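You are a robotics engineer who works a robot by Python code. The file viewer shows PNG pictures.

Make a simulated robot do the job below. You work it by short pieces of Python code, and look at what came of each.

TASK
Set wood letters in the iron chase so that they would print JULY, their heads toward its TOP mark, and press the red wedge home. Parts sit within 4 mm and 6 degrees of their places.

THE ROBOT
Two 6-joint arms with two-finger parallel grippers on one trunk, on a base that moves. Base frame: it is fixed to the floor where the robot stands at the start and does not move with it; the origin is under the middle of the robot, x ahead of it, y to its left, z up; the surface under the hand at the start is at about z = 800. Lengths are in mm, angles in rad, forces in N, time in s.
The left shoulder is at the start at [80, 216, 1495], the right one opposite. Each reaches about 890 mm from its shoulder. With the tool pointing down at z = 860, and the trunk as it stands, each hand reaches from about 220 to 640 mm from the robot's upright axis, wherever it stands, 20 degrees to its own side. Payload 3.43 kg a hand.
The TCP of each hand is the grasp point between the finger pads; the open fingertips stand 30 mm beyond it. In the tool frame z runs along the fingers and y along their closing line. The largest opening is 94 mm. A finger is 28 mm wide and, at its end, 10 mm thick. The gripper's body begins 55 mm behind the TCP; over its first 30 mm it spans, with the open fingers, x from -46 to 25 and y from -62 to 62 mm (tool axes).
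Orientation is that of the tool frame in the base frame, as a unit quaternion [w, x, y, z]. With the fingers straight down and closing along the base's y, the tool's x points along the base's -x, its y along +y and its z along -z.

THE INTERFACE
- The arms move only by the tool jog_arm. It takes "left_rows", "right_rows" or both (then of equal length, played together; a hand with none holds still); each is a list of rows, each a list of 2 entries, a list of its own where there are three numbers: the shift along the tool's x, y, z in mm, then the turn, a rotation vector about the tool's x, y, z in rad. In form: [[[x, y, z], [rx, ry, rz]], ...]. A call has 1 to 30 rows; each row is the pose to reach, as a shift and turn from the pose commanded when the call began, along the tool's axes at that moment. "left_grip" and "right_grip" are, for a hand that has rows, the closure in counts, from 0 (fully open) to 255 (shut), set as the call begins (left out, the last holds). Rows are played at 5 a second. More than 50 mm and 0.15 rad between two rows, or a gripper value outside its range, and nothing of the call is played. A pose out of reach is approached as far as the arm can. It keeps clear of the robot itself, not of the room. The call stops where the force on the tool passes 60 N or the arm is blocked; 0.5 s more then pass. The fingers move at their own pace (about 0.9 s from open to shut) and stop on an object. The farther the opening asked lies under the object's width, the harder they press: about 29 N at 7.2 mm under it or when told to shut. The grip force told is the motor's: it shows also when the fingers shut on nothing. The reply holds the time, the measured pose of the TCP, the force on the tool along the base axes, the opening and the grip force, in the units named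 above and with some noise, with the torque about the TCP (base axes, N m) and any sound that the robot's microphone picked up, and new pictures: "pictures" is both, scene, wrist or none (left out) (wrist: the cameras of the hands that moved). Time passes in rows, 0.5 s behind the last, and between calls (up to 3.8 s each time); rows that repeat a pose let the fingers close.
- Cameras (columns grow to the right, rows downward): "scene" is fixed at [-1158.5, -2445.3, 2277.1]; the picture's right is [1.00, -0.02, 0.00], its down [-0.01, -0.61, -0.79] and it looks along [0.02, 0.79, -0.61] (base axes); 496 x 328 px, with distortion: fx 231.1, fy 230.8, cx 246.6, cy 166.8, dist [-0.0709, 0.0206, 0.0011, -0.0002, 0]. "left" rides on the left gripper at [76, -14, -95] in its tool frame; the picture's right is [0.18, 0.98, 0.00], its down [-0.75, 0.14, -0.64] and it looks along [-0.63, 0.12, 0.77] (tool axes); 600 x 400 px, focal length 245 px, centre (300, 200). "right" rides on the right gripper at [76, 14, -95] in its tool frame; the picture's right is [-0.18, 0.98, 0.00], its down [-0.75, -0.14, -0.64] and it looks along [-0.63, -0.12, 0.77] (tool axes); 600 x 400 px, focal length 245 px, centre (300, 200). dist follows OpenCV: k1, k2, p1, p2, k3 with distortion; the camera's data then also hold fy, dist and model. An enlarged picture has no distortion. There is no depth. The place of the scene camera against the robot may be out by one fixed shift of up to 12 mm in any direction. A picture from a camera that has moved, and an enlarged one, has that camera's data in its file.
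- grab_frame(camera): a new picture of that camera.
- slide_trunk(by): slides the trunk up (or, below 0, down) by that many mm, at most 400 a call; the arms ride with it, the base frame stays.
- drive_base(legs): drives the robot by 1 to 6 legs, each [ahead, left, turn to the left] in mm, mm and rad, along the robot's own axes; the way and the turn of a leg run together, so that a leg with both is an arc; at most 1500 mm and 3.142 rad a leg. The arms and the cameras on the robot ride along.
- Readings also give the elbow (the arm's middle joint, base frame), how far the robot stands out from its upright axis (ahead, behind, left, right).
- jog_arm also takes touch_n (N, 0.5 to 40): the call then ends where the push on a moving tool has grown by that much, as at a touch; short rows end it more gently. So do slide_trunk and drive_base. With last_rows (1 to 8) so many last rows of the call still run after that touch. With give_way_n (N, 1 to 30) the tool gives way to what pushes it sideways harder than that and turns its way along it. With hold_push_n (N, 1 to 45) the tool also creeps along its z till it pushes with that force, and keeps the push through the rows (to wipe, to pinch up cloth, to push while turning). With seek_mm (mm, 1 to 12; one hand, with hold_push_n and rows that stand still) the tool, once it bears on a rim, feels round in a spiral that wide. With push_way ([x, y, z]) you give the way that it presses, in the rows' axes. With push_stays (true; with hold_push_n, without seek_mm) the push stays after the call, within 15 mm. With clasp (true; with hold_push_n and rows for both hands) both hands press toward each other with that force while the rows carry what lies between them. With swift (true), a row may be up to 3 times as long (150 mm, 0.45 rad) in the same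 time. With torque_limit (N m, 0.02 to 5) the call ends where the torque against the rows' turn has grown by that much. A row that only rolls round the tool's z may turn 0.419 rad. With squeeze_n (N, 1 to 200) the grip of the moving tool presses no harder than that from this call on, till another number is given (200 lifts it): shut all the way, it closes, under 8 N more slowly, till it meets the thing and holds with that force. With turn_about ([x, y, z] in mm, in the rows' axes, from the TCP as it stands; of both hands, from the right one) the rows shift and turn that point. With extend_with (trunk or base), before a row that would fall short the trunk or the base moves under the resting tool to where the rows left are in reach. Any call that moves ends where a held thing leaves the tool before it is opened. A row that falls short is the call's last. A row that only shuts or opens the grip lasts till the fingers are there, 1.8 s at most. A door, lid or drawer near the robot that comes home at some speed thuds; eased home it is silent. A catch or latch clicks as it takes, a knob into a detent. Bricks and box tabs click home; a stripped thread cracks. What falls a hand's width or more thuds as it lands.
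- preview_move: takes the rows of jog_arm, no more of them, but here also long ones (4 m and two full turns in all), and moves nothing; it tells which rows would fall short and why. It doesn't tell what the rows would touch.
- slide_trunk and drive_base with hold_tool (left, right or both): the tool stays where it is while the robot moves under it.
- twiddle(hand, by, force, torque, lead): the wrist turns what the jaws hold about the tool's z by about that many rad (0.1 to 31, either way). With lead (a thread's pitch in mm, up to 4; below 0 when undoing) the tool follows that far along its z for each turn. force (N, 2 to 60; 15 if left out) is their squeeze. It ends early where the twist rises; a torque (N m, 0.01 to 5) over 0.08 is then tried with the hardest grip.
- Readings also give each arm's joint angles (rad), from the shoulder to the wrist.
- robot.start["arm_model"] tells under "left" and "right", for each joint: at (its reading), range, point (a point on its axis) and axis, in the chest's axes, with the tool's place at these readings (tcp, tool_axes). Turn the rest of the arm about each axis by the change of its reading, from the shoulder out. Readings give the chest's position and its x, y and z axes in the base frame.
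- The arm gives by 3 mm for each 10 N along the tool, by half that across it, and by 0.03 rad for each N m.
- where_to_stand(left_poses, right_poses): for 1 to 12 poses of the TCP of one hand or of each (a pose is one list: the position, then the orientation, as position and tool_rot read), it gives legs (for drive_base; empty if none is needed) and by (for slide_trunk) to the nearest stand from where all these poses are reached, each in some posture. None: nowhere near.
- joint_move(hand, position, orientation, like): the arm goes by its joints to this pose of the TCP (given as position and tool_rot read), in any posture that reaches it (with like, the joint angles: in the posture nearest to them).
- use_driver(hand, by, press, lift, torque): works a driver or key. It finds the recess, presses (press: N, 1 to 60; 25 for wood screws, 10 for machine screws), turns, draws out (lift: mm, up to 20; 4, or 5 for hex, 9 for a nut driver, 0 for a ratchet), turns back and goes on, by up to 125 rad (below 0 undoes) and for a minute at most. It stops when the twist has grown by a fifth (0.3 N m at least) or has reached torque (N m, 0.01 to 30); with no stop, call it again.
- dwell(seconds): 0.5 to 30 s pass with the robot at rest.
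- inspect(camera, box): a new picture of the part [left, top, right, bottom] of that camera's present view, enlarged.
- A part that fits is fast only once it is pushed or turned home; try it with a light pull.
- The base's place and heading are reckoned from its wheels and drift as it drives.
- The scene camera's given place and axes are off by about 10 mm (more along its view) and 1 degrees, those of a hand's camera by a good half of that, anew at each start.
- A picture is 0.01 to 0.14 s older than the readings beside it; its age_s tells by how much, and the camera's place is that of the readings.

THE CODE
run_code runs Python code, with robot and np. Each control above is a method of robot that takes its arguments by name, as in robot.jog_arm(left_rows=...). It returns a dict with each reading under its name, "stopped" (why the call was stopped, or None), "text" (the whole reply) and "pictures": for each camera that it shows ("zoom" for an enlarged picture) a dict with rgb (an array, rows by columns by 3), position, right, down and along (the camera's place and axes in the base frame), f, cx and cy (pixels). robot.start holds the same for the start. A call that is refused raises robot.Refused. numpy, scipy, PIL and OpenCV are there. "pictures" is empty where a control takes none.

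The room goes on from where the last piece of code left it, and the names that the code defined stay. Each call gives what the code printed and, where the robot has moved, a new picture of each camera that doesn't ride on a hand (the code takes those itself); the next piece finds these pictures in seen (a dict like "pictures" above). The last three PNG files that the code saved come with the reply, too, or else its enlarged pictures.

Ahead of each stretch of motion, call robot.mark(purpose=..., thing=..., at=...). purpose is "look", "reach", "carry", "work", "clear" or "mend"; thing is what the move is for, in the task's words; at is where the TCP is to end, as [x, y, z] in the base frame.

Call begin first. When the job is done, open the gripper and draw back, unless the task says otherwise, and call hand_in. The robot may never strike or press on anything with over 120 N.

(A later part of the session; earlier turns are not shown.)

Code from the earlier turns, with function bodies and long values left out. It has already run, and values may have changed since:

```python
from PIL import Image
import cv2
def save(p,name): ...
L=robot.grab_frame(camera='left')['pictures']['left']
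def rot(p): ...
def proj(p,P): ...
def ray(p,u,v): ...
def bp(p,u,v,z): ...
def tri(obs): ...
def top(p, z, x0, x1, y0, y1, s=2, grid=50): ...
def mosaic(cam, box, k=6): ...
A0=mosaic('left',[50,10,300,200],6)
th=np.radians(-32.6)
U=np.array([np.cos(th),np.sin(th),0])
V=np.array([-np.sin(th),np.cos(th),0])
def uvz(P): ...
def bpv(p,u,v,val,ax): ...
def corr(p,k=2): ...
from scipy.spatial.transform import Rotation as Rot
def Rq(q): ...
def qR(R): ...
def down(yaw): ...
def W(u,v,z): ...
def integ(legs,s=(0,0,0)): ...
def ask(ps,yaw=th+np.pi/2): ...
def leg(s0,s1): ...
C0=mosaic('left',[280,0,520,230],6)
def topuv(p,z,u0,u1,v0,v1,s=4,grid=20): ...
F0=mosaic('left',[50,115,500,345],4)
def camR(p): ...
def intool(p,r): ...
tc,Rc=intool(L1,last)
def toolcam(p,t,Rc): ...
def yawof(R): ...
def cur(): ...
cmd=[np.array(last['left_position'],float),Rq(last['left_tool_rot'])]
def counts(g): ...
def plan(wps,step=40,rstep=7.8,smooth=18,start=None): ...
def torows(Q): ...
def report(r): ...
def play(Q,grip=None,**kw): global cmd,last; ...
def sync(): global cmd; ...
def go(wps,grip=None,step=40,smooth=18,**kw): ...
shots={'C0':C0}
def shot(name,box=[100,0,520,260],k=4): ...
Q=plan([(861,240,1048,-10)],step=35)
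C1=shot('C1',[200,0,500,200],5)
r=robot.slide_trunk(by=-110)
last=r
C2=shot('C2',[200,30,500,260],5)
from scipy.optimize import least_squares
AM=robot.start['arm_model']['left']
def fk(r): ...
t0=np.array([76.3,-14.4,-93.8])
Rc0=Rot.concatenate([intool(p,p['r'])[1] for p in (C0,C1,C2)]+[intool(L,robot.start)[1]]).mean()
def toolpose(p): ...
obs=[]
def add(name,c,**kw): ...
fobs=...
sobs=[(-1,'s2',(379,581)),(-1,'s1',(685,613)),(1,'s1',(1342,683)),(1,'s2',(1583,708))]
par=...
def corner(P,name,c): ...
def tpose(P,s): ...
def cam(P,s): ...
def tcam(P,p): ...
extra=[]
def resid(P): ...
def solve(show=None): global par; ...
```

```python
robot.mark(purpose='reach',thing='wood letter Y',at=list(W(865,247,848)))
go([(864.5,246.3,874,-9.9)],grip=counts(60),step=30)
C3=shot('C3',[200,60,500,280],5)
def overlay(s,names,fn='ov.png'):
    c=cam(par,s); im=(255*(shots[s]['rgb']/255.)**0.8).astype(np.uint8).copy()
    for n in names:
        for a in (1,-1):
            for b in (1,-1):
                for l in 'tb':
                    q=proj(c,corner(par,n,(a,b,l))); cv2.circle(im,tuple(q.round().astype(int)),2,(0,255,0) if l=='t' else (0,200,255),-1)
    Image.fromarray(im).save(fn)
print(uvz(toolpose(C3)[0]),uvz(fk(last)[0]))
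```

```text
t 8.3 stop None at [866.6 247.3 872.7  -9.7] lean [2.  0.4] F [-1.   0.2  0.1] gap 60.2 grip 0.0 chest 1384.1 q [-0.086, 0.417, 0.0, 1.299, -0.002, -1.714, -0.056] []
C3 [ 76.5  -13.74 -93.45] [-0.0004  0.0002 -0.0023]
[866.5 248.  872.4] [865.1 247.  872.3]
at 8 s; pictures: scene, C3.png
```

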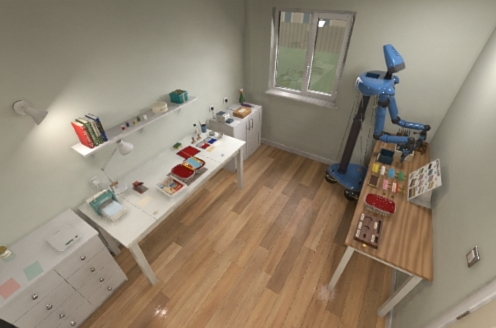

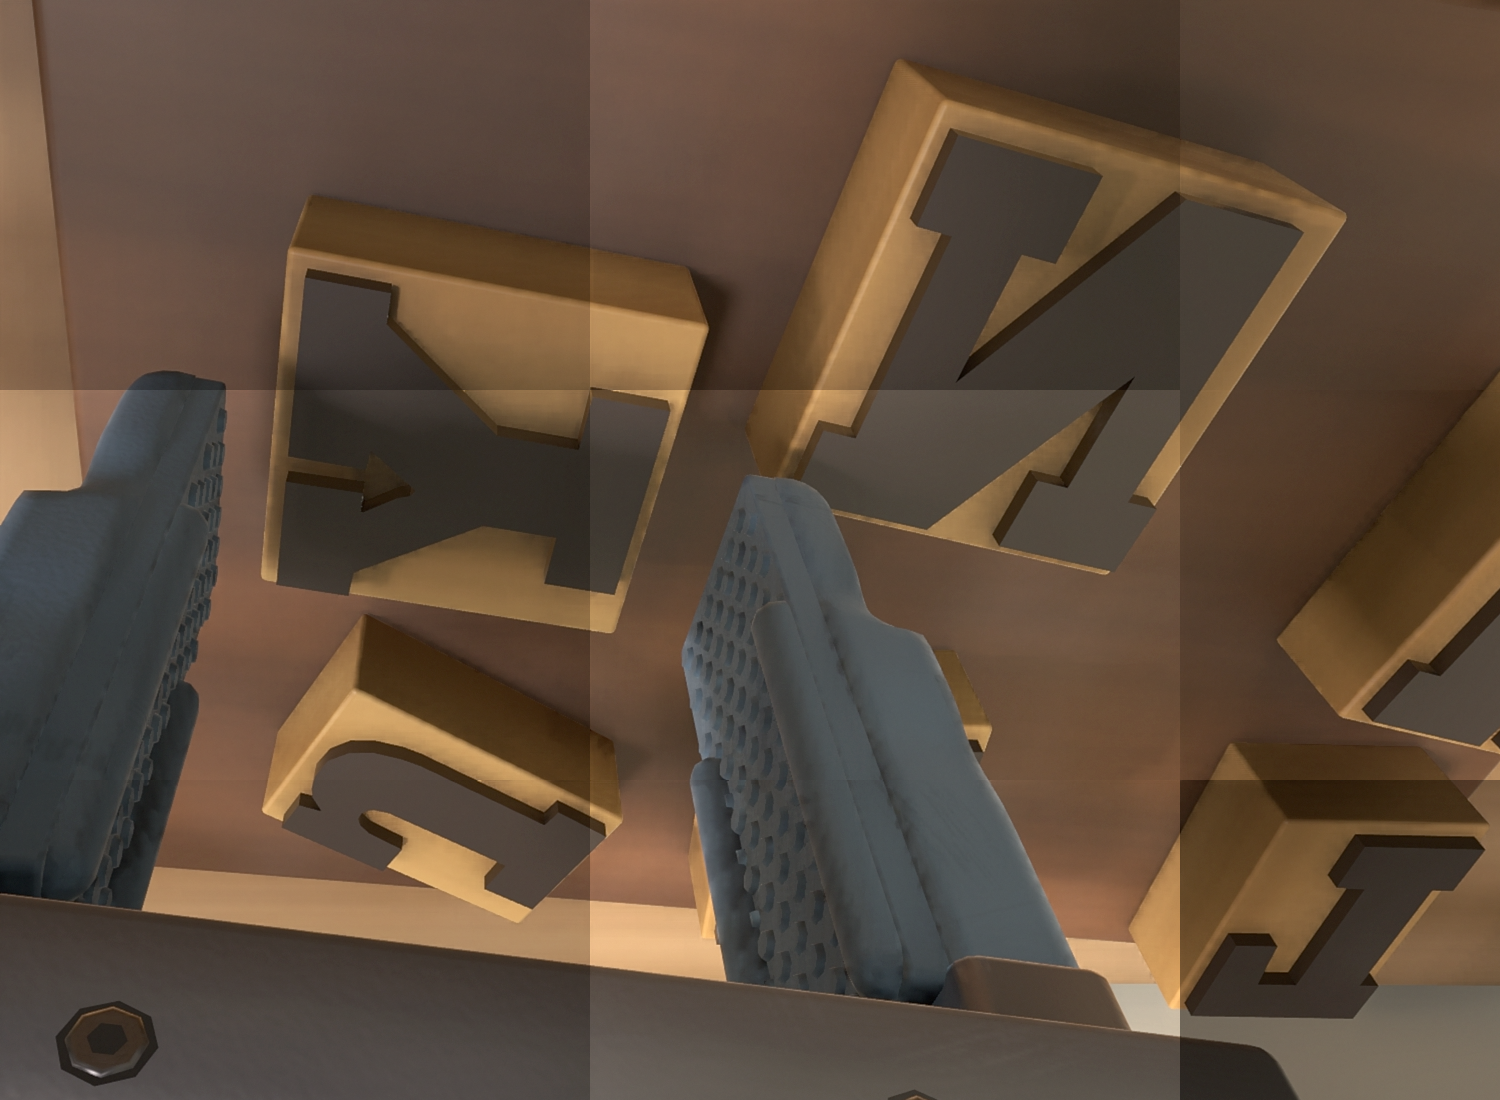

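```python
for n,c,uv in [('Y',(1,-1,'t'),(288,246)),('Y',(-1,-1,'t'),(710,327)),('Y',(-1,1,'t'),(613,634)),('Y',(1,1,'t'),(260,580)),('Y',(1,-1,'b'),(311,195)),('Y',(-1,-1,'b'),(689,267)),
 ('N',(-1,-1,'t'),(946,101)),('N',(-1,1,'t'),(1349,214)),('N',(1,1,'t'),(1108,575)),('N',(-1,-1,'b'),(898,58)),('U',(1,-1,'t'),(1338,714)),('U',(1,-1,'b'),(1276,639)),
 ('J',(-1,1,'t'),(356,689)),('J',(1,1,'t'),(622,822)),('J',(1,-1,'t'),(521,923)),('J',(-1,-1,'t'),(261,811)),('J',(-1,1,'b'),(367,615)),
 ('L',(1,1,'t'),(1285,821)),('L',(1,-1,'t'),(1490,825)),('L',(-1,1,'t'),(1173,1009)),('L',(1,1,'b'),(1230,742)),('L',(-1,1,'b'),(1128,931))]: add(n,c,C3=uv)
par['pC3']=np.zeros(6); solve()
A0['r']=robot.start; shots['A0']=A0
cA=cam(par,'A0')
def vert(c,a,b,z):  # height of pixel b over the point of pixel a at z
    P=bp(c,*a,z); f=lambda h: proj(c,P+[0,0,h[0]])-b; s=least_squares(f,[5.]); return round(s.x[0],1),s.fun.round(1)
print('plate',vert(cA,(585,89),(564,94),800),'rail',vert(cA,(578,142),(556,149),805),vert(cA,(1382,799),(1381,819),805),vert(cA,(1166,931),(1163,950),805),vert(cA,(591,524),(567,535),805))
for n,uv in dict(i1=(602,303),i2=(1280,829),i3=(1163,950),i4=(508,494),g1=(658,346),g2=(642,385),g3=(581,498),g4=(562,533)).items(): print(n,uvz(bp(cA,*uv,813)))
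c3=cam(par,'C3'); print('glyph',vert(c3,(307,268),(305,275),par['t'][0]),vert(c3,(1357,834),(1366,848),par['t'][0]))
T,Rt=tpose(par,'C3')
for n,cs in (('Y',[(1,1),(1,-1),(-1,1),(-1,-1)]),('N',[(1,-1),(-1,-1)])):
    for c in cs: print(n,c,Rt.inv().apply(corner(par,n,c+('t',))-T).round(1))
```

```text
rms 0.7773154600744957 3.937317582660095
dt [ 1.47  2.05 -5.19] [0.84 0.37 1.36]
dr [-3.73 11.82 -6.17] [1.47 1.92 2.21]
Y [864.86 247.4  -99.7   47.02] [0.93 0.32 0.16 0.21]
N [850.42 317.76 -12.6   50.72] [0.95 0.45 0.17 0.23]
U [886.31 408.58 -13.64  43.49] [1.05 0.74 0.21 0.32]
J [929.82 243.72  57.48  30.57] [1.04 0.39 0.21 0.22]
L [954.02 400.   179.58  34.54] [1.14 0.77 0.25 0.24]
len [50.66] [0.19]
t [827.03] [1.62]
b [807.75] [1.66]
fw [13.48] [0.2]
fo [0.37] [0.4]
s1 [21.28] [0.4]
s2 [38.83] [0.72]
sx [24.49] [0.9]
sz [-63.24] [1.15]
pC0 [ 0.23 -0.07 -0.06 -0.78  0.22  0.67] [0.35 0.33 0.35 0.96 0.9  0.82]
pC1 [-0.57  0.12 -0.11  0.16  0.69  0.15] [0.36 0.29 0.34 0.89 0.99 0.78]
pC2 [ 0.83 -0.2   1.39 -0.13 -0.9  -0.44] [0.31 0.25 0.43 0.91 1.04 0.75]
pC3 [-0.36  0.15 -0.71  0.73 -0.01 -0.46] [0.34 0.29 0.53 0.97 0.89 0.76]
plate (np.float64(8.7), array([-0.2, -1.4])) rail (np.float64(9.2), array([-0.4, -1.9])) (np.float64(11.2), array([-1.5, -0.2])) (np.float64(9.5), array([-2.9, -0.9])) (np.float64(10.5), array([2.2, 3.3]))
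i1 [509. 219. 813.]
i2 [507.2 396.2 813. ]
i3 [558.5 395.7 813. ]
i4 [560.8 219.3 813. ]
g1 [508.8 230.9 813. ]
g2 [518.4 231.6 813. ]
g3 [550.4 231.5 813. ]
g4 [561.  231.4 813. ]
glyph (np.float64(2.2), array([-0.2, -0.1])) (np.float64(3.0), array([ 1. , -0.8]))
Y (1, 1) [-22.3 -26.1  44.7]
Y (1, -1) [ 24.8 -26.1  44.6]
Y (-1, 1) [-22.3  24.6  44.7]
Y (-1, -1) [24.8 24.6 44.6]
N (1, -1) [ 3.3 39.5 44.7]
N (-1, -1) [53.9 42.1 44.6]
at 8 s; pictures: none, as the robot has not moved
```

```python
def cmdv(): return np.array([cmd[0]@U,cmd[0]@V,cmd[0][2],yawof(cmd[1])])
def rel(dx,dy,dz,dyaw=0):
    d=cmd[1].apply([dx,dy,dz]); return cmdv()+[d@U,d@V,d[2],dyaw]
r=go([rel(1.2,-1.3,21.6)],grip=counts(56),step=7,touch_n=8)
if r['stopped'] is None: play([cmdv()],grip=255)
G1=shot('G1',[200,80,440,260],5)
```

```text
t 9.9 stop None at [864.7 244.6 851.5  -9.7] lean [2.  0.4] F [-0.5  0.8 -0.7] gap 56.0 grip 0.0 chest 1384.1 q [-0.093, 0.414, 0.0, 1.241, -0.002, -1.653, -0.049] []
t 11.0 stop None at [865.  244.6 851.6  -9.7] lean [2.  0.4] F [-0.4  0.4  0.6] gap 49.8 grip 29.2 chest 1384.1 q [-0.093, 0.415, 0.0, 1.237, -0.002, -1.653, -0.049] ['left_mean force: [-0.06, 0.29, 0.2]', 'right_mean force: [-0.03, -0.35, -0.07]']
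G1 [ 75.11 -14.37 -94.65] [ 0.0008  0.0011 -0.0005]
at 11 s; pictures: scene, G1.png
```

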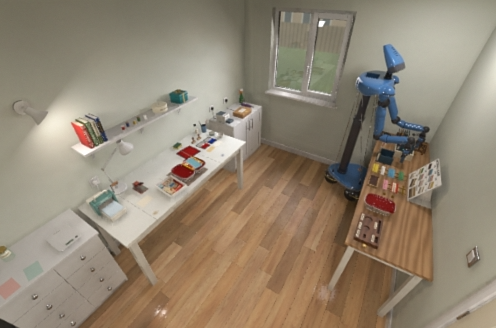

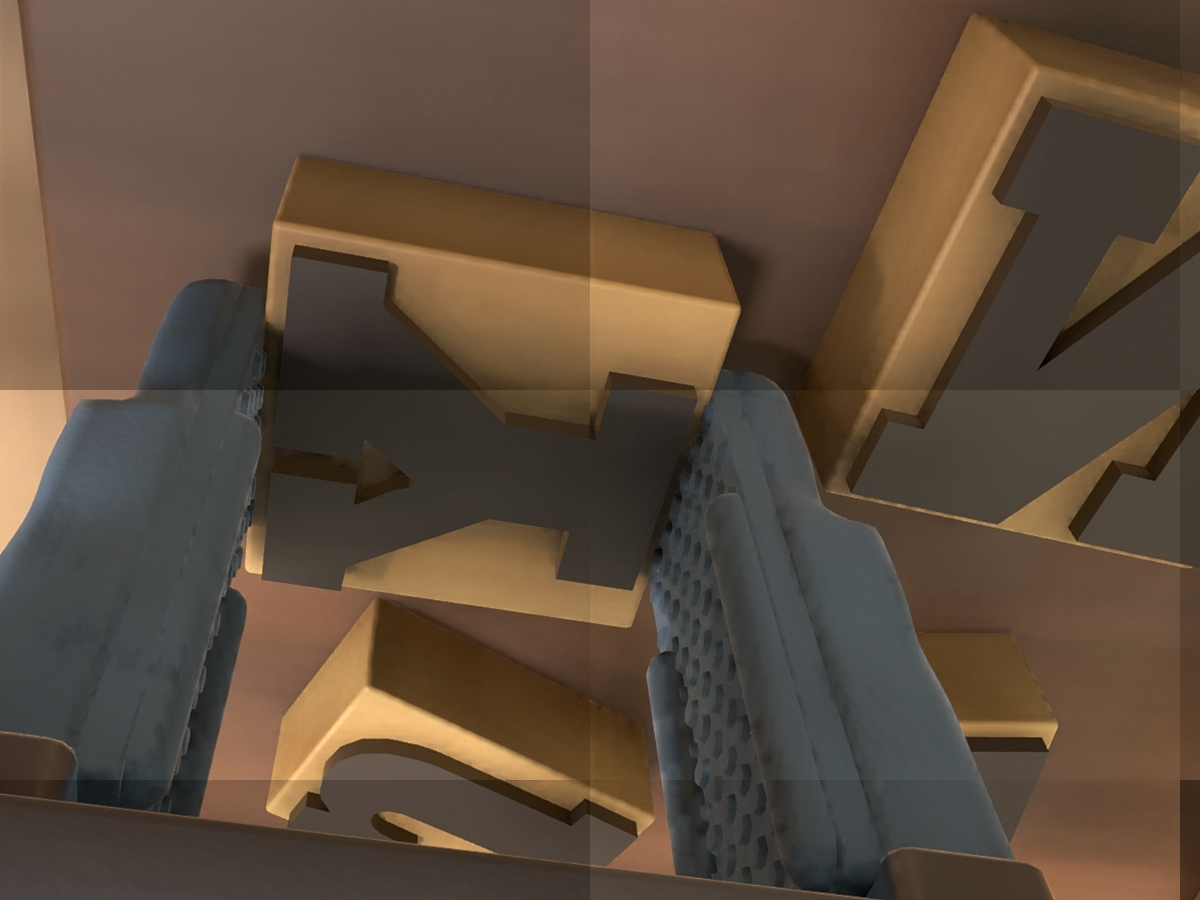

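```python
def inhand(p,pts,w,Ln=None):
    c=tcam(par,p); Ln=Ln or par['len'][0]; H=par['t'][0]-par['b'][0]
    def mk(x,k): return np.array(x[:3])+Rot.from_rotvec(x[3:6]).apply([k[0]*w/2,k[1]*Ln/2,0 if k[2]=='t' else H])
    s=least_squares(lambda x:np.concatenate([proj(c,mk(x,k))-uv for k,uv in pts.items()]),[0,0,23,0,0,0.])
    print('in hand',s.x[:3].round(2),np.degrees(s.x[3:]).round(2),np.abs(s.fun).max().round(1)); return s.x
hY=inhand(G1,{(1,-1,'t'):(273,219),(1,1,'t'):(742,307),(-1,1,'t'):(630,629),(-1,-1,'t'):(243,571),(1,-1,'b'):(298,154),(1,1,'b'):(715,234)},par['Y'][3])
c0=cam(par,'C0')
print('rack',uvz(bp(c0,720,314,806)),[uvz(bp(c0,872,263,z)) for z in (835,845)],[uvz(bp(c0,1095,345,z)) for z in (920,935,950)])
cl=dict(c0); cl.update(f=245.3,cx=300,cy=200)
print('theatre',uvz(bp(cl,600-343,400-310,875)),uvz(bp(cl,600-415,400-307,1000)),uvz(bp(cl,600-385,400-307,960)))
X,rr=tri([(c0,385,38),(cA,200,973)]); print('wedge top',uvz(X),rr)
X,rr=tri([(c0,419,144),(cA,266,1008)]); print('holder top',uvz(X),rr)
Q=plan([(863,245,890,-10),(810,245,903,0),(640,245,903,45),(560,275,898,72),(533,355,882,90)])
print(len(Q),robot.preview_move(left_rows=torows(Q))['text'])
```

```text
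in hand [ 0.86  0.07 24.27] [-0.06 -0.07  0.22] 1.4
rack [765.4 292.7 806. ] [array([750.5, 306.7, 835. ]), array([750. , 302.1, 845. ])] [array([750.6, 304.6, 920. ]), array([749.7, 295.6, 935. ]), array([748.7, 286.5, 950. ])]
theatre [818.6 125.9 875. ] [ 791.    96.1 1000. ] [801.2 103.5 960. ]
wedge top [733.1 208.9 825.8] [array([3.1, 2.5]), array([-2.1, -2.1])]
holder top [747.6 221.8 813.5] [array([3.9, 3. ]), array([-2.6, -2.7])]
15 left hand would fall short: row 15 (row 15: the arm would meet the robot's body; short by 5.0 mm and 0.017 rad; the last pose is in reach with the trunk moved by -50.0 mm; with extend_with the robot looks for a place from which the rows are in reach)
at 11 s; pictures: scene
```

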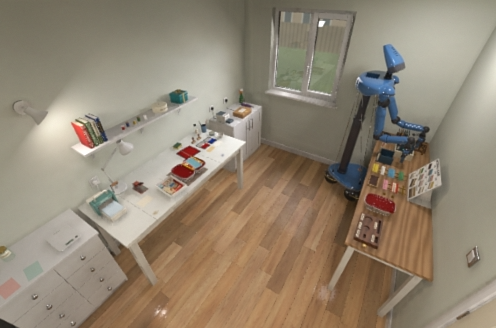

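```python
def pv(wps):
    Q=np.array(wps,float); return robot.preview_move(left_rows=torows(Q))['text']
base=[(863,245,890,-10),(640,245,900,0)]
for p in [(534,371,851,90),(534,371,866,90),(534,365,866,90),(534,350,866,90),(534,350,851,90),(534,335,870,-90),(534,331,851,-90),(534,292,851,-90),(534,228,851,-90),(534,228,890,-90)]:
    print(p,pv(base+[(560,280,885,p[3]),p]))
for p in [(954,400,851,90),(954,400,885,90),(886,409,851,-104),(930,244,851,-33)]:
    print(p,pv([(863,245,890,-10),(p[0],p[1],890,p[3]),p]))
```

```text
(534, 371, 851, 90) left hand would fall short: row 4 (row 4: the arm would meet the robot's body; short by 17.0 mm and 0.0 rad; no clear posture reaches the last pose from here; it does with the base 71.0 mm ahead and 71.0 to the left; it does with the tool turned by [0.14, 0.227, 0.0] rad about the base axes; with extend_with the robot looks for a place from which the rows are in reach)
(534, 371, 866, 90) left hand would fall short: row 4 (row 4: the arm would meet the robot's body; short by 16.0 mm and 0.0 rad; no clear posture reaches the last pose from here; it does with the base 71.0 mm ahead and 71.0 to the left; it does with the tool turned by [0.262, 0.052, 0.0] rad about the base axes; with extend_with the robot looks for a place from which the rows are in reach)
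(534, 365, 866, 90) left hand would fall short: row 4 (row 4: the arm would meet the robot's body; short by 11.0 mm and 0.0 rad; no clear posture reaches the last pose from here; it does with the base 71.0 mm ahead and 71.0 to the left; it does with the tool turned by [0.262, 0.052, 0.0] rad about the base axes; with extend_with the robot looks for a place from which the rows are in reach)
(534, 350, 866, 90) every row is in reach
(534, 350, 851, 90) every row is in reach
(534, 335, 870, -90) every row is in reach
(534, 331, 851, -90) every row is in reach
(534, 292, 851, -90) every row is in reach
(534, 228, 851, -90) every row is in reach
(534, 228, 890, -90) every row is in reach
(954, 400, 851, 90) every row is in reach
(954, 400, 885, 90) every row is in reach
(886, 409, 851, -104) every row is in reach
(930, 244, 851, -33) every row is in reach
at 11 s; pictures: scene
```

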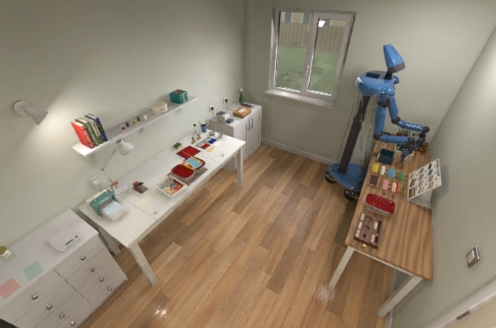

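```python
robot.mark(purpose='carry',thing='wood letter Y',at=list(W(534,348,851)))
Q=plan([(863,244.5,888,-10),(810,243,898,0),(640,243,898,50),(560,275,894,75),(533,340,884,90)])
print(len(Q),robot.preview_move(left_rows=torows(Q))['text'])
play(Q)
D1=shot('D1',[160,0,460,280],5)
```

```text
15 every row is in reach
t 14.4 stop None at [535.5 339.8 882.4  90.1] lean [2.1 8. ] F [-0.1 -0.2 -0.6] gap 49.8 grip 28.9 chest 1384.1 q [0.236, -0.524, 0.0, 2.321, -0.003, -1.794, 1.365] []
D1 [ 75.3  -13.34 -94.78] [ 0.0025  0.0016 -0.0004]
at 14 s; pictures: scene, D1.png
```

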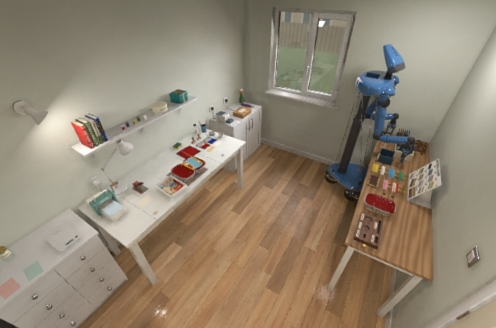

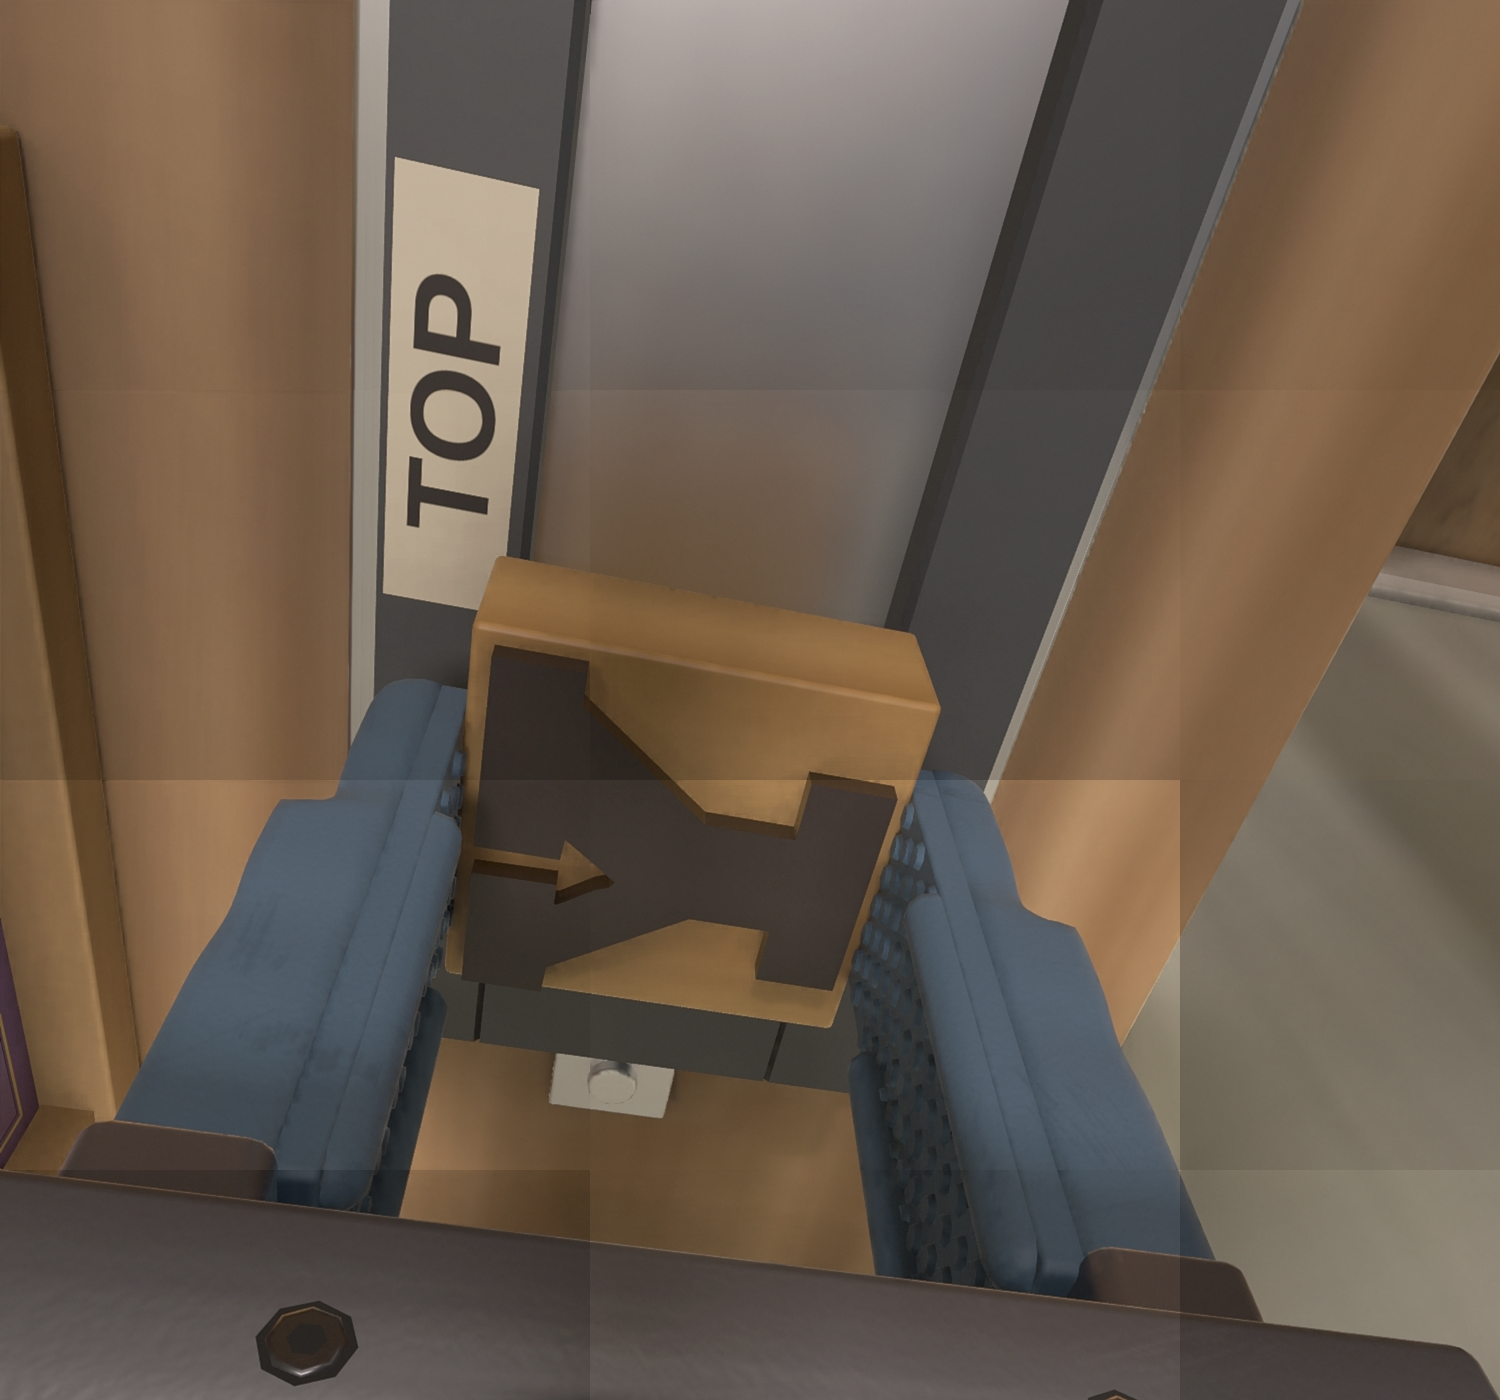

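```python
def prof(p,y,x0,x1): 
    a=p['rgb'][y-2:y+3,x0:x1].astype(float).mean((0,2)); print(y,x0,a.round().astype(int).tolist())
prof(D1,10,565,598); prof(D1,10,1060,1108); prof(D1,540,502,538); prof(D1,600,886,925)
par['ch']=[534,307,0]; par['wi']=[51]; par['li']=[175]; par['wo']=[92]; par['lo']=[208]; par['cf']=[1.5]; par['zt']=[818]; par['zb']=[808]; par['lab']=[28,44,-22,22]; par['pD1']=np.zeros(6); par['pA0']=np.zeros(6); par['drift']=np.zeros(3)
def chp(P,a,b,z):
    u,v,an=P['ch']; an=np.radians(an); return W(u+a*np.cos(an)-b*np.sin(an),v+a*np.sin(an)+b*np.cos(an),z)
cpts=[('A0',lambda P:(-P['wo'][0]/2,-P['lo'][0]/2,P['zt'][0]),(556,149)),('A0',lambda P:(-P['wo'][0]/2,P['lo'][0]/2,P['zt'][0]),(1381,819)),
('A0',lambda P:(P['wo'][0]/2,P['lo'][0]/2,P['zt'][0]),(1176,1034)),('A0',lambda P:(P['wo'][0]/2,-P['lo'][0]/2,P['zt'][0]),(395,509))]
labf=lambda i,j:(lambda P:(P['lab'][i],P['lab'][j],P['zt'][0]+0.2))
cpts+=[('A0',labf(0,2),(768,692)),('A0',labf(1,2),(738,737)),('D1',labf(0,2),(540,188)),('D1',labf(1,2),(395,156)),('D1',labf(1,3),(383,593))]
clines=[]  # shot, f(P)->(two points), pixel
def longl(sg,kind): 
    def f(P):
        a,z={'top':(P['wi'][0]/2+P['cf'][0],P['zt'][0]),'bed':(P['wi'][0]/2,P['zb'][0]),'out':(P['wo'][0]/2,P['zt'][0]),'cham':(P['wi'][0]/2,P['zt'][0]-P['cf'][0])}[kind]; return (sg*a,-50,z),(sg*a,50,z)
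    return f
endl=lambda P:((-30,P['lo'][0]/2,P['zt'][0]),(30,P['lo'][0]/2,P['zt'][0]))
endi=lambda P:((-30,P['li'][0]/2,P['zb'][0]),(30,P['li'][0]/2,P['zb'][0]))
def addl(s,f,*uvs):
    for uv in uvs: clines.append((s,f,uv))
addl('D1',longl(1,'top'),(574,0),(507,555)); addl('D1',longl(1,'bed'),(591,0),(530,560)); addl('D1',longl(1,'cham'),(587,0),(521,557)); addl('D1',longl(1,'out'),(389,0),(374,690))
addl('D1',longl(-1,'top'),(1103,0),(908,630)); addl('D1',longl(-1,'bed'),(1070,0),(886,625)); addl('D1',longl(-1,'out'),(1288,0),(985,780))
addl('D1',endl,(477,1043),(766,1080)); addl('A0',endi,(1166,931),(1270,822))
def chres(P,cs):
    out=[]; cs=dict(cs); c=dict(cs['A0']); Rz=Rot.from_euler('z',P['drift'][2]/1000)
    for k in ('right','down','along'): c[k]=Rz.apply(c[k])
    c['position']=c['position']+[P['drift'][0],P['drift'][1],0]; cs['A0']=c
    for s,f,uv in cpts: out+=list((proj(cs[s],chp(P,*f(P)))-uv)/1.2)
    for s,f,uv in clines:
        a,b=[proj(cs[s],chp(P,*q)) for q in f(P)]; d=(b-a)/np.linalg.norm(b-a); e=np.array(uv)-a; out.append((d[0]*e[1]-d[1]*e[0])/1.2)
    return out+list(np.asarray(P['drift'])/[5,5,8])
extra[:]=[chres]
solve(['dt','dr','ch','wi','li','wo','lo','cf','zt','zb','lab','pD1','drift','len','t','b'])
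def inchase(P,X):
    u,v,an=P['ch']; an=np.radians(an); a,b=X@U-u,X@V-v; return np.array([a*np.cos(an)+b*np.sin(an),-a*np.sin(an)+b*np.cos(an),X[2]-P['zb'][0]])
hY=inhand(D1,{(1,-1,'t'):(473,621),(1,1,'t'):(942,709),(-1,1,'t'):(830,1029),(-1,-1,'t'):(443,971),(1,-1,'b'):(498,555),(1,1,'b'):(915,635)},par['Y'][3])
def heldat(s,h,w):
    T,Rt=tpose(par,s); H=par['t'][0]-par['b'][0]; print('tcp',uvz(T),'lean',uvz(Rt.apply([0,0,1000]))[:2])
    C=np.array([inchase(par,T+Rt.apply(h[:3]+Rot.from_rotvec(h[3:]).apply([a*w/2,b*par['len'][0]/2,H]))) for a in (1,-1) for b in (1,-1)]); print(C.round(2),C.mean(0).round(2)); return C
heldat('D1',hY,par['Y'][3]);
```

```text
10 565 [66, 66, 66, 67, 66, 66, 67, 67, 46, 38, 39, 39, 40, 40, 39, 39, 40, 40, 39, 39, 44, 50, 51, 51, 49, 41, 99, 105, 105, 109, 112, 118, 124]
10 1060 [114, 113, 113, 113, 115, 103, 58, 32, 33, 34, 34, 34, 34, 34, 34, 34, 33, 33, 34, 34, 34, 34, 34, 34, 34, 34, 37, 38, 38, 38, 38, 38, 37, 37, 38, 38, 38, 38, 38, 39, 48, 55, 57, 55, 55, 56, 56, 56]
540 502 [122, 122, 122, 123, 125, 103, 52, 38, 41, 41, 41, 42, 41, 41, 41, 41, 41, 42, 42, 38, 28, 27, 28, 29, 29, 29, 29, 28, 29, 41, 49, 49, 49, 49, 50, 50]
600 886 [63, 62, 61, 61, 60, 48, 34, 34, 34, 35, 35, 34, 35, 35, 34, 34, 34, 35, 34, 35, 34, 32, 33, 33, 33, 33, 33, 33, 34, 32, 33, 38, 46, 48, 47, 46, 48, 47, 47]
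rms 0.9754954848776256 8.970443694206718
dt [ 1.55  1.91 -5.23] [0.83 0.35 1.34]
dr [-4.35 11.53 -6.7 ] [1.38 1.63 2.17]
len [50.65] [0.19]
t [827.19] [1.59]
b [807.93] [1.64]
ch [5.3160e+02 3.0806e+02 1.6000e-01] [0.45 0.98 0.16]
wi [52.08] [0.41]
li [172.41] [1.02]
wo [91.79] [0.52]
lo [209.84] [0.97]
cf [1.17] [0.17]
zt [816.97] [1.75]
zb [807.48] [2.04]
lab [ 28.8   44.83 -25.29  25.02] [0.21 0.28 0.28 0.28]
pD1 [-0.   -0.01  0.    0.08  0.07  0.09] [0.4  0.4  0.4  0.99 0.99 0.99]
drift [ 0.18  0.96 -5.66] [1.12 1.39 2.43]
in hand [ 0.74  0.07 24.22] [-0.07  0.25  0.21] 1.6
tcp [534.3 340.6 883.2] lean [1.  5.3]
[[-22.7    8.51  32.21]
 [ 27.95   8.27  32.2 ]
 [-22.48  55.52  32.25]
 [ 28.18  55.28  32.24]] [ 2.74 31.89 32.23]
at 14 s; pictures: none, as the robot has not moved
```

```python
clines[:]=[]
addl('D1',longl(1,'top'),(573.3,10.5),(508.2,540.5)); addl('D1',longl(1,'bed'),(591,10.5),(531.3,540.5)); addl('D1',longl(1,'cham'),(585.3,10.5),(521.8,540.5)); addl('D1',longl(1,'out'),(389,0),(374,690))
addl('D1',longl(-1,'top'),(1100.5,10.5),(917.6,600.5)); addl('D1',longl(-1,'bed'),(1066.3,10.5),(891.5,600.5)); addl('D1',longl(-1,'cham'),(1086,10.5),(907,600.5)); addl('D1',longl(-1,'out'),(1288,0),(985,780))
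addl('D1',endl,(477,1043),(766,1080)); addl('A0',endi,(1166,931),(1270,822))
solve(['ch','wi','li','cf','zt','zb']); C=heldat('D1',hY,par['Y'][3]); m=C.mean(0)
Q=plan([cmdv()+[-m[0],4.5,-(m[2]-13.5),0.25]],step=20); t=robot.preview_move(left_rows=torows(Q))['text']; print(t)
if 'every' in t:
    play(Q); D2=shot('D2',[200,0,440,280],5)
```

```text
rms 0.9870110712854558 8.950776715426544
ch [5.3159e+02 3.0805e+02 1.5000e-01] [0.45 0.98 0.16]
wi [52.11] [0.34]
li [172.69] [0.95]
cf [1.19] [0.11]
zt [816.98] [1.75]
zb [806.87] [1.9]
tcp [534.3 340.6 883.2] lean [0.9 5.2]
[[-22.7    8.51  32.82]
 [ 27.96   8.28  32.8 ]
 [-22.48  55.52  32.85]
 [ 28.17  55.29  32.84]] [ 2.74 31.9  32.83]
every row is in reach
t 15.3 stop None at [529.9 344.1 863.7  90.5] lean [0.1 4.5] F [ 0.4  0.1 -0.6] gap 49.8 grip 29.0 chest 1384.1 q [0.269, -0.534, 0.0, 2.269, -0.003, -1.733, 1.339] []
D2 [ 75.79 -14.77 -94.54] [ 0.0009 -0.0001  0.0017]
at 15 s; pictures: scene, D2.png
```

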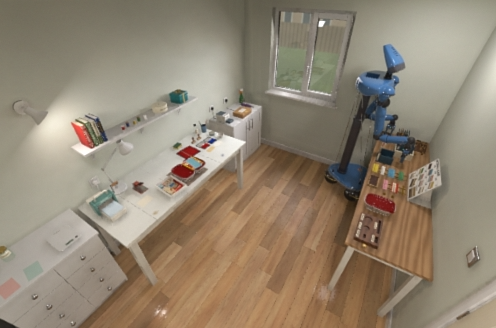

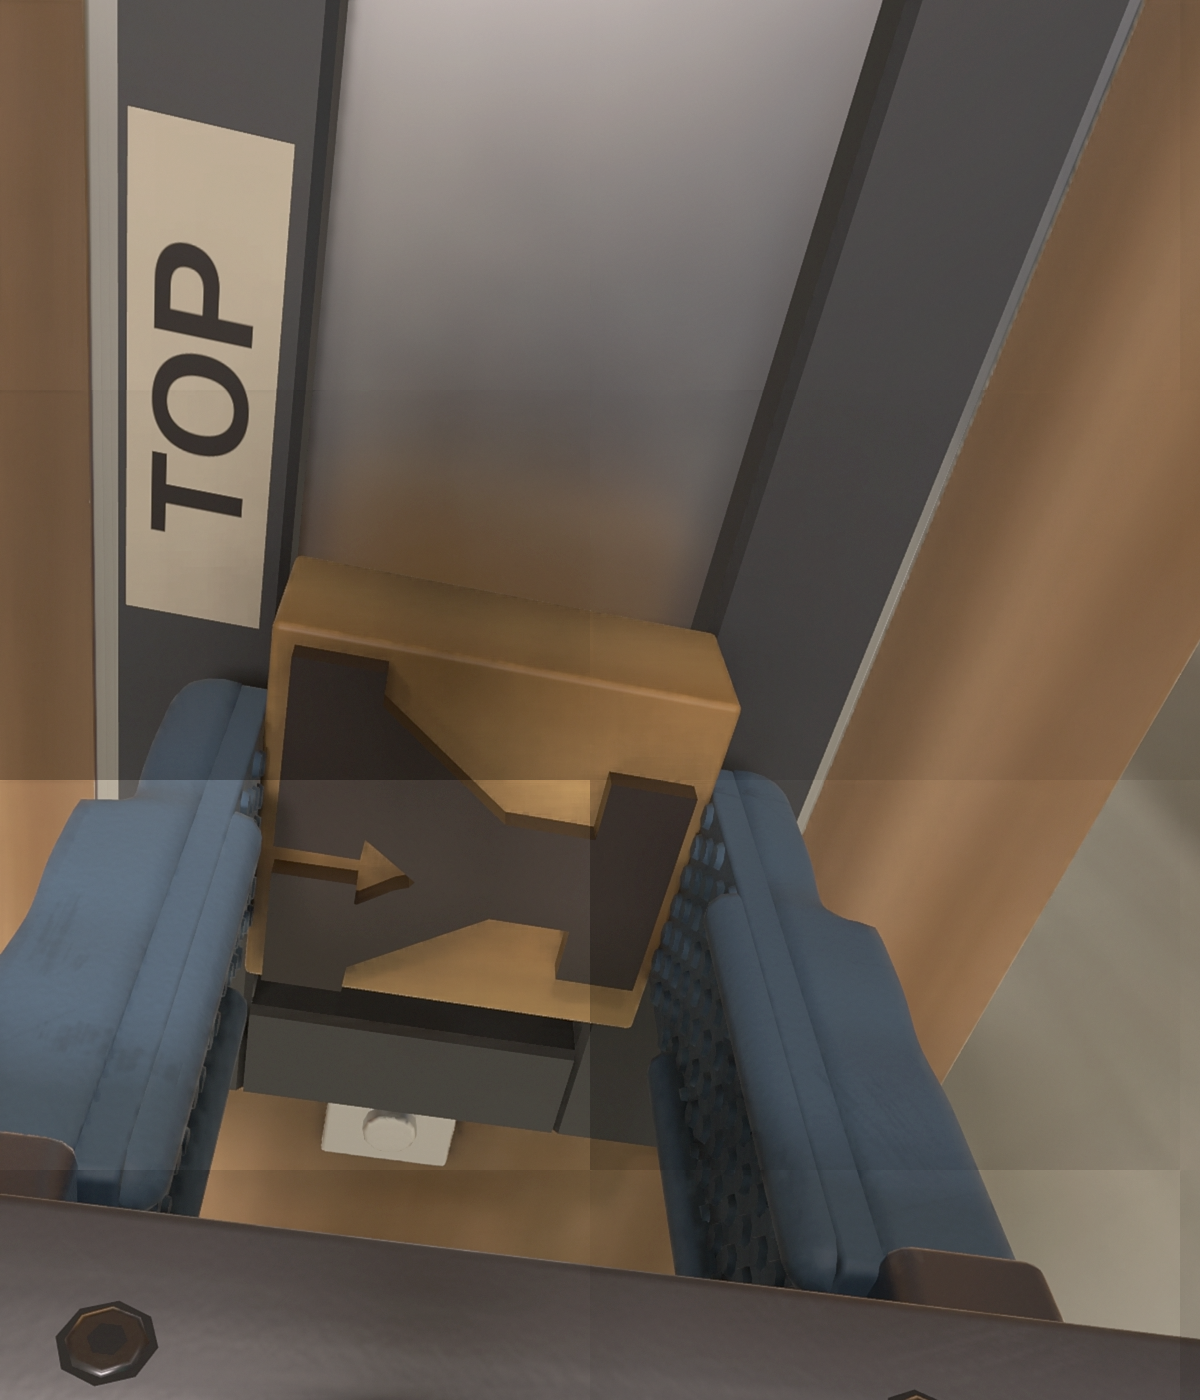

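```python
def edge(p,x,y,w=4):
    a=p['rgb'][y-2:y+3,x-w-1:x+w+1].astype(float).mean((0,2)); g=np.abs(np.diff(a)); i=g.argmax(); lo,hi=max(i-1,0),min(i+2,len(g)); return (x-w+(g[lo:hi]*np.arange(lo,hi)).sum()/g[lo:hi].sum(),y+.5)
par['pD2']=np.zeros(6)
cpts+=[('D2',labf(0,2),(295,144)),('D2',labf(1,2),(128,105)),('D2',labf(1,3),(126,605)),('D2',labf(0,3),(259,629))]
for f,pts in [(longl(1,'top'),[(326,10),(280,540)]),(longl(-1,'top'),[(919,10),(729,600)]),(longl(-1,'bed'),[(879,10),(701,600)]),(longl(1,'out'),[(118,10),(118,700)])]:
    e=[edge(D2,*q) for q in pts]; print(np.round(e,1).tolist()); addl('D2',f,*e)
addl('D2',endl,(241,1089),(555,1133))
solve(['dt','dr','ch','wi','li','cf','zt','zb','pD1','pD2']); C=heldat('D2',hY,par['Y'][3]); m=C.mean(0)
c=cam(par,'D2'); print([inchase(par,bp(c,*q,par['zt'][0])).round(1) for q in [(253,1014),(573,1060)]])
```

```text
[[325.0, 10.5], [281.2, 540.5]]
[[919.4, 10.5], [729.4, 600.5]]
[[879.7, 10.5], [699.1, 600.5]]
[[117.4, 10.5], [118.2, 700.5]]
rms 0.9905263239009536 9.762483781008
dt [ 1.6   1.91 -5.25] [0.83 0.35 1.34]
dr [-4.32 11.31 -6.75] [1.35 1.55 2.16]
ch [5.3119e+02 3.0749e+02 2.0000e-01] [0.41 0.94 0.14]
wi [52.18] [0.3]
li [172.99] [0.85]
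cf [1.12] [0.09]
zt [816.57] [1.59]
zb [806.43] [1.69]
pD1 [-0.57 -0.27 -0.16 -0.11  0.38  0.21] [0.39 0.31 0.3  0.96 1.   0.9 ]
pD2 [ 0.58  0.27  0.16  0.23 -0.31 -0.11] [0.39 0.31 0.32 0.97 0.99 0.9 ]
tcp [530.7 345.1 864.5] lean [-1.1  3.6]
[[-25.88  13.44  14.69]
 [ 24.78  13.38  14.57]
 [-25.82  60.45  14.65]
 [ 24.83  60.39  14.53]] [-0.52 36.91 14.61]
[array([25.4, 88.1, 10.1]), array([-26. ,  88.2,  10.1])]
at 15 s; pictures: none, as the robot has not moved
```

```python
c_=cmdv(); Q=[c_+[0.5,0,-d,0] for d in (2,5,8,11,13.5,15,15.8)]
r=play(Q,touch_n=5)
D3=shot('D3',[200,60,440,260],5); print(uvz(toolpose(D3)[0]),r['left_wrist_torque'])
```

```text
t 16.7 stop stopped in row 4 (left hand): the force on the tool changed by as much as was asked; the commanded pose now lies on the row's line, as far along as the tool got at [532.3 344.7 858.2  90.5] lean [-0.7  7.2] F [-1.2 -0.2  0.3] gap 49.8 grip 28.9 chest 1384.0 q [0.269, -0.532, 0.0, 2.251, -0.003, -1.717, 1.339] []
D3 [ 75.1  -13.49 -95.35] [ 0.0023 -0.0021  0.0005]
[531.7 345.7 859.6] [0.03, 0.02, 0.02]
at 17 s; pictures: scene, D3.png
```

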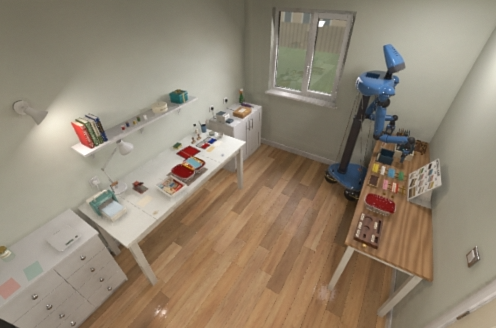

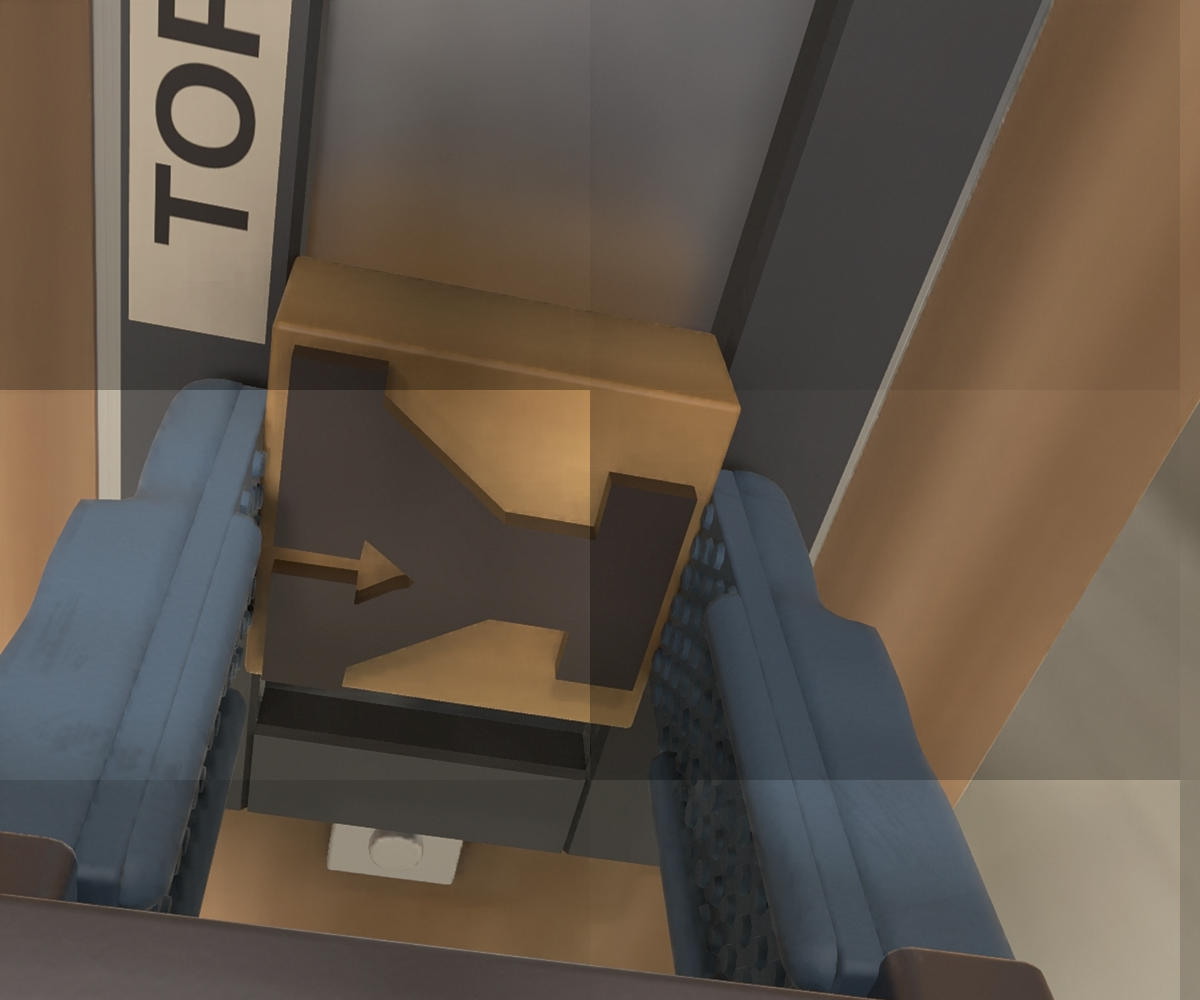

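```python
def autolines(s,specs):
    c=cam(par,s)
    for f,ys in specs:
        a,b=[proj(c,chp(par,*q)) for q in f(par)]
        for y in ys:
            x=a[0]+(b[0]-a[0])*(y+.5-a[1])/(b[1]-a[1]); e=edge(shots[s],int(round(x)),y,6); print(round(x,1),np.round(e,1),end='; '); addl(s,f,e)
    print()
par['pD3']=np.zeros(6)
cpts+=[('D3',labf(1,3),(128,319)),('D3',labf(0,3),(265,344))]
for f,pts in [(longl(1,'top'),[(308,10),(289,240)]),(longl(-1,'top'),[(849,10),(752,300)]),(longl(-1,'bed'),[(809,10),(721,300)]),(longl(1,'out'),[(121,10),(121,400)])]:
    e=[edge(D3,*q) for q in pts]; print(np.round(e,1).tolist()); addl('D3',f,*e)
addl('D3',endl,(245,809),(565,853))
solve(['ch','wi','pD3']); C=heldat('D3',hY,par['Y'][3]); m=C.mean(0)
print(r['text'])
```

```text
[[309.2, 10.5], [289.3, 240.5]]
[[850.3, 10.5], [753.3, 300.5]]
[[812.5, 10.5], [720.4, 300.5]]
[[120.6, 10.5], [120.7, 400.5]]
rms 0.9699787431821081 9.928555188079287
ch [5.3103e+02 3.0750e+02 2.0000e-01] [0.33 0.91 0.14]
wi [52.17] [0.28]
pD3 [ 0.12 -0.18 -0.04  0.01 -0.07  0.09] [0.29 0.27 0.28 0.96 0.98 0.93]
tcp [531.9 345.6 859.5] lean [0.6 5.1]
[[-24.45  14.03   9.66]
 [ 26.21  13.96   9.63]
 [-24.39  61.04   9.69]
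 [ 26.27  60.98   9.67]] [ 0.91 37.5   9.66]
clock: 16.7
left_position: [634.1, 3.6, 858.2]
left_tool_rot: [0.003, -0.484, 0.875, 0.002]
left_wrist_force: [-1.1, 0.5, 0.3]
left_wrist_torque: [0.03, 0.02, 0.02]
left_finger_gap: 49.8
left_grasp_force: 28.9
left_joint angles: [0.269, -0.532, 0.0, 2.251, -0.003, -1.717, 1.339]
left_elbow: [326.8, 107.6, 1053.8]
right_position: [469.0, -584.5, 909.0]
right_tool_rot: [0.0, 0.295, 0.956, 0.0]
right_wrist_force: [-0.2, 0.9, -0.1]
right_wrist_torque: [-0.01, -0.01, 0.0]
right_finger_gap: 94.1
right_grasp_force: 0.1
right_joint angles: [0.281, 0.073, 0.0, 1.894, 0.0, -1.967, -0.279]
right_elbow: [272.9, -345.6, 1025.5]
left joints allow a turn about the tool's z of: [4.189, -1.571]
trunk travel left (down, up): [-716.0, 124.0]
robot x, y, heading: [283.6, -76.3, -0.601]
stands out: [484.0, 392.0, 362.0, 380.0]
chest position: [286.5, -75.4, 1384.0]
chest axes: [[0.8264, -0.5631, -0.0003], [0.5631, 0.8264, 0.0], [0.0002, -0.0001, 1.0]]
stopped in row 4 (left hand): the force on the tool changed by as much as was asked; the commanded pose now lies on the row's line, as far along as the tool got
at 17 s; pictures: none, as the robot has not moved
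```

```python
T,Rt=tpose(par,'D3'); cmd=[T,Rt]
c_=cmdv(); Q=[c_+[-0.7,0,-d,0] for d in (0.5,3,6,8.5,10,10.8)]
r=play(Q,touch_n=12)
D4=shot('D4',[200,60,440,260],5); print(uvz(toolpose(D4)[0]),r['left_wrist_torque'])
```

```text
t 18.1 stop None at [531.9 344.5 848.9  90.4] lean [-0.2 -4.5] F [-0.3 -2.3  6.5] gap 49.8 grip 28.7 chest 1385.6 q [0.278, -0.531, 0.0, 2.224, 0.005, -1.695, 1.33] []
D4 [ 76.06 -14.05 -95.76] [ 0.     -0.001  -0.0011]
[531.7 344.7 850.9] [0.02, -0.02, 0.02]
at 18 s; pictures: scene, D4.png
```

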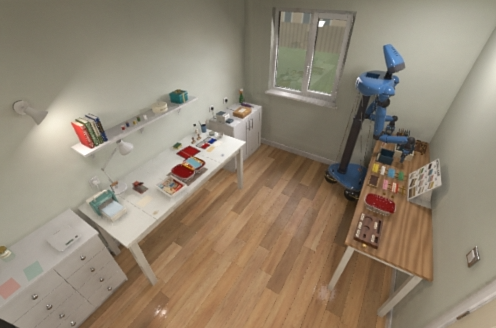

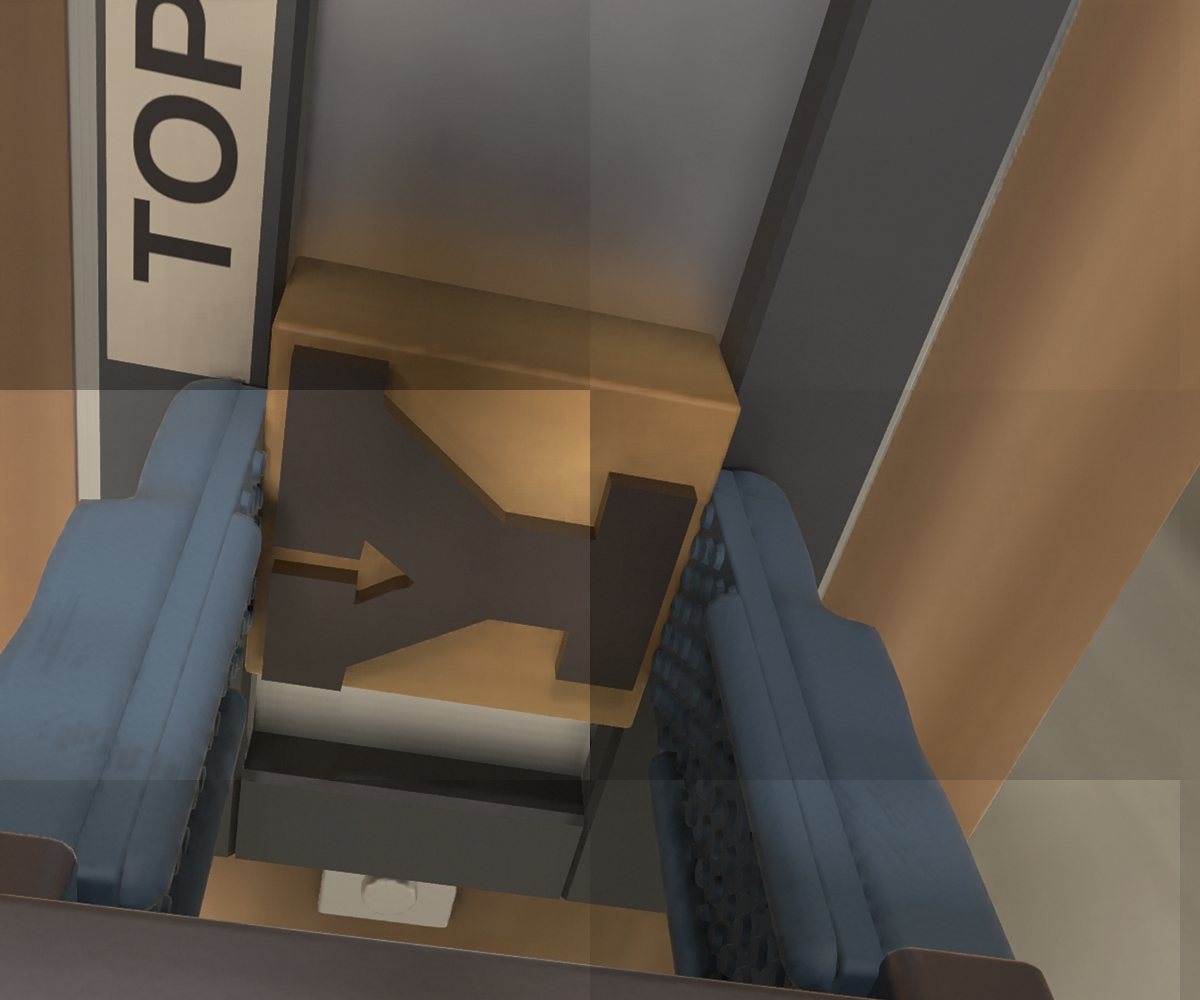

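```python
robot.mark(purpose='clear',thing='wood letter Y',at=list(W(531,340,885)))
play([cmdv()+[0,0,1.5,0]],grip=counts(56))
if last['left_finger_gap']>54:
    Q=plan([(531,344,882,90),(560,282,897,90),(640,257,902,90),(815,257,902,90),(915,370,890,89.6),(953,399.5,875,89.5)])
    t=robot.preview_move(left_rows=torows(Q))['text']; print(len(Q),t)
    if 'every' in t:
        robot.mark(purpose='reach',thing='wood letter L',at=list(W(954,400,851)))
        play(Q); C4=shot('C4',[140,0,460,260],5)
```

```text
t 18.8 stop None at [529.7 344.4 848.3  90.5] lean [-2.9 -5.3] F [-0.4  0.1 -0.6] gap 55.9 grip 0.0 chest 1384.7 q [0.281, -0.532, 0.0, 2.222, 0.005, -1.691, 1.328] []
15 every row is in reach
t 22.4 stop None at [951.9 399.7 875.1  89.5] lean [-0.2 -4.5] F [-0.4  0.1  0.2] gap 55.9 grip 0.0 chest 1384.9 q [0.192, 0.77, 0.0, 0.696, 0.003, -1.466, 1.398] []
C4 [ 76.75 -14.21 -93.16] [-0.0019 -0.0003 -0.0004]
at 22 s; pictures: scene, C4.png
```

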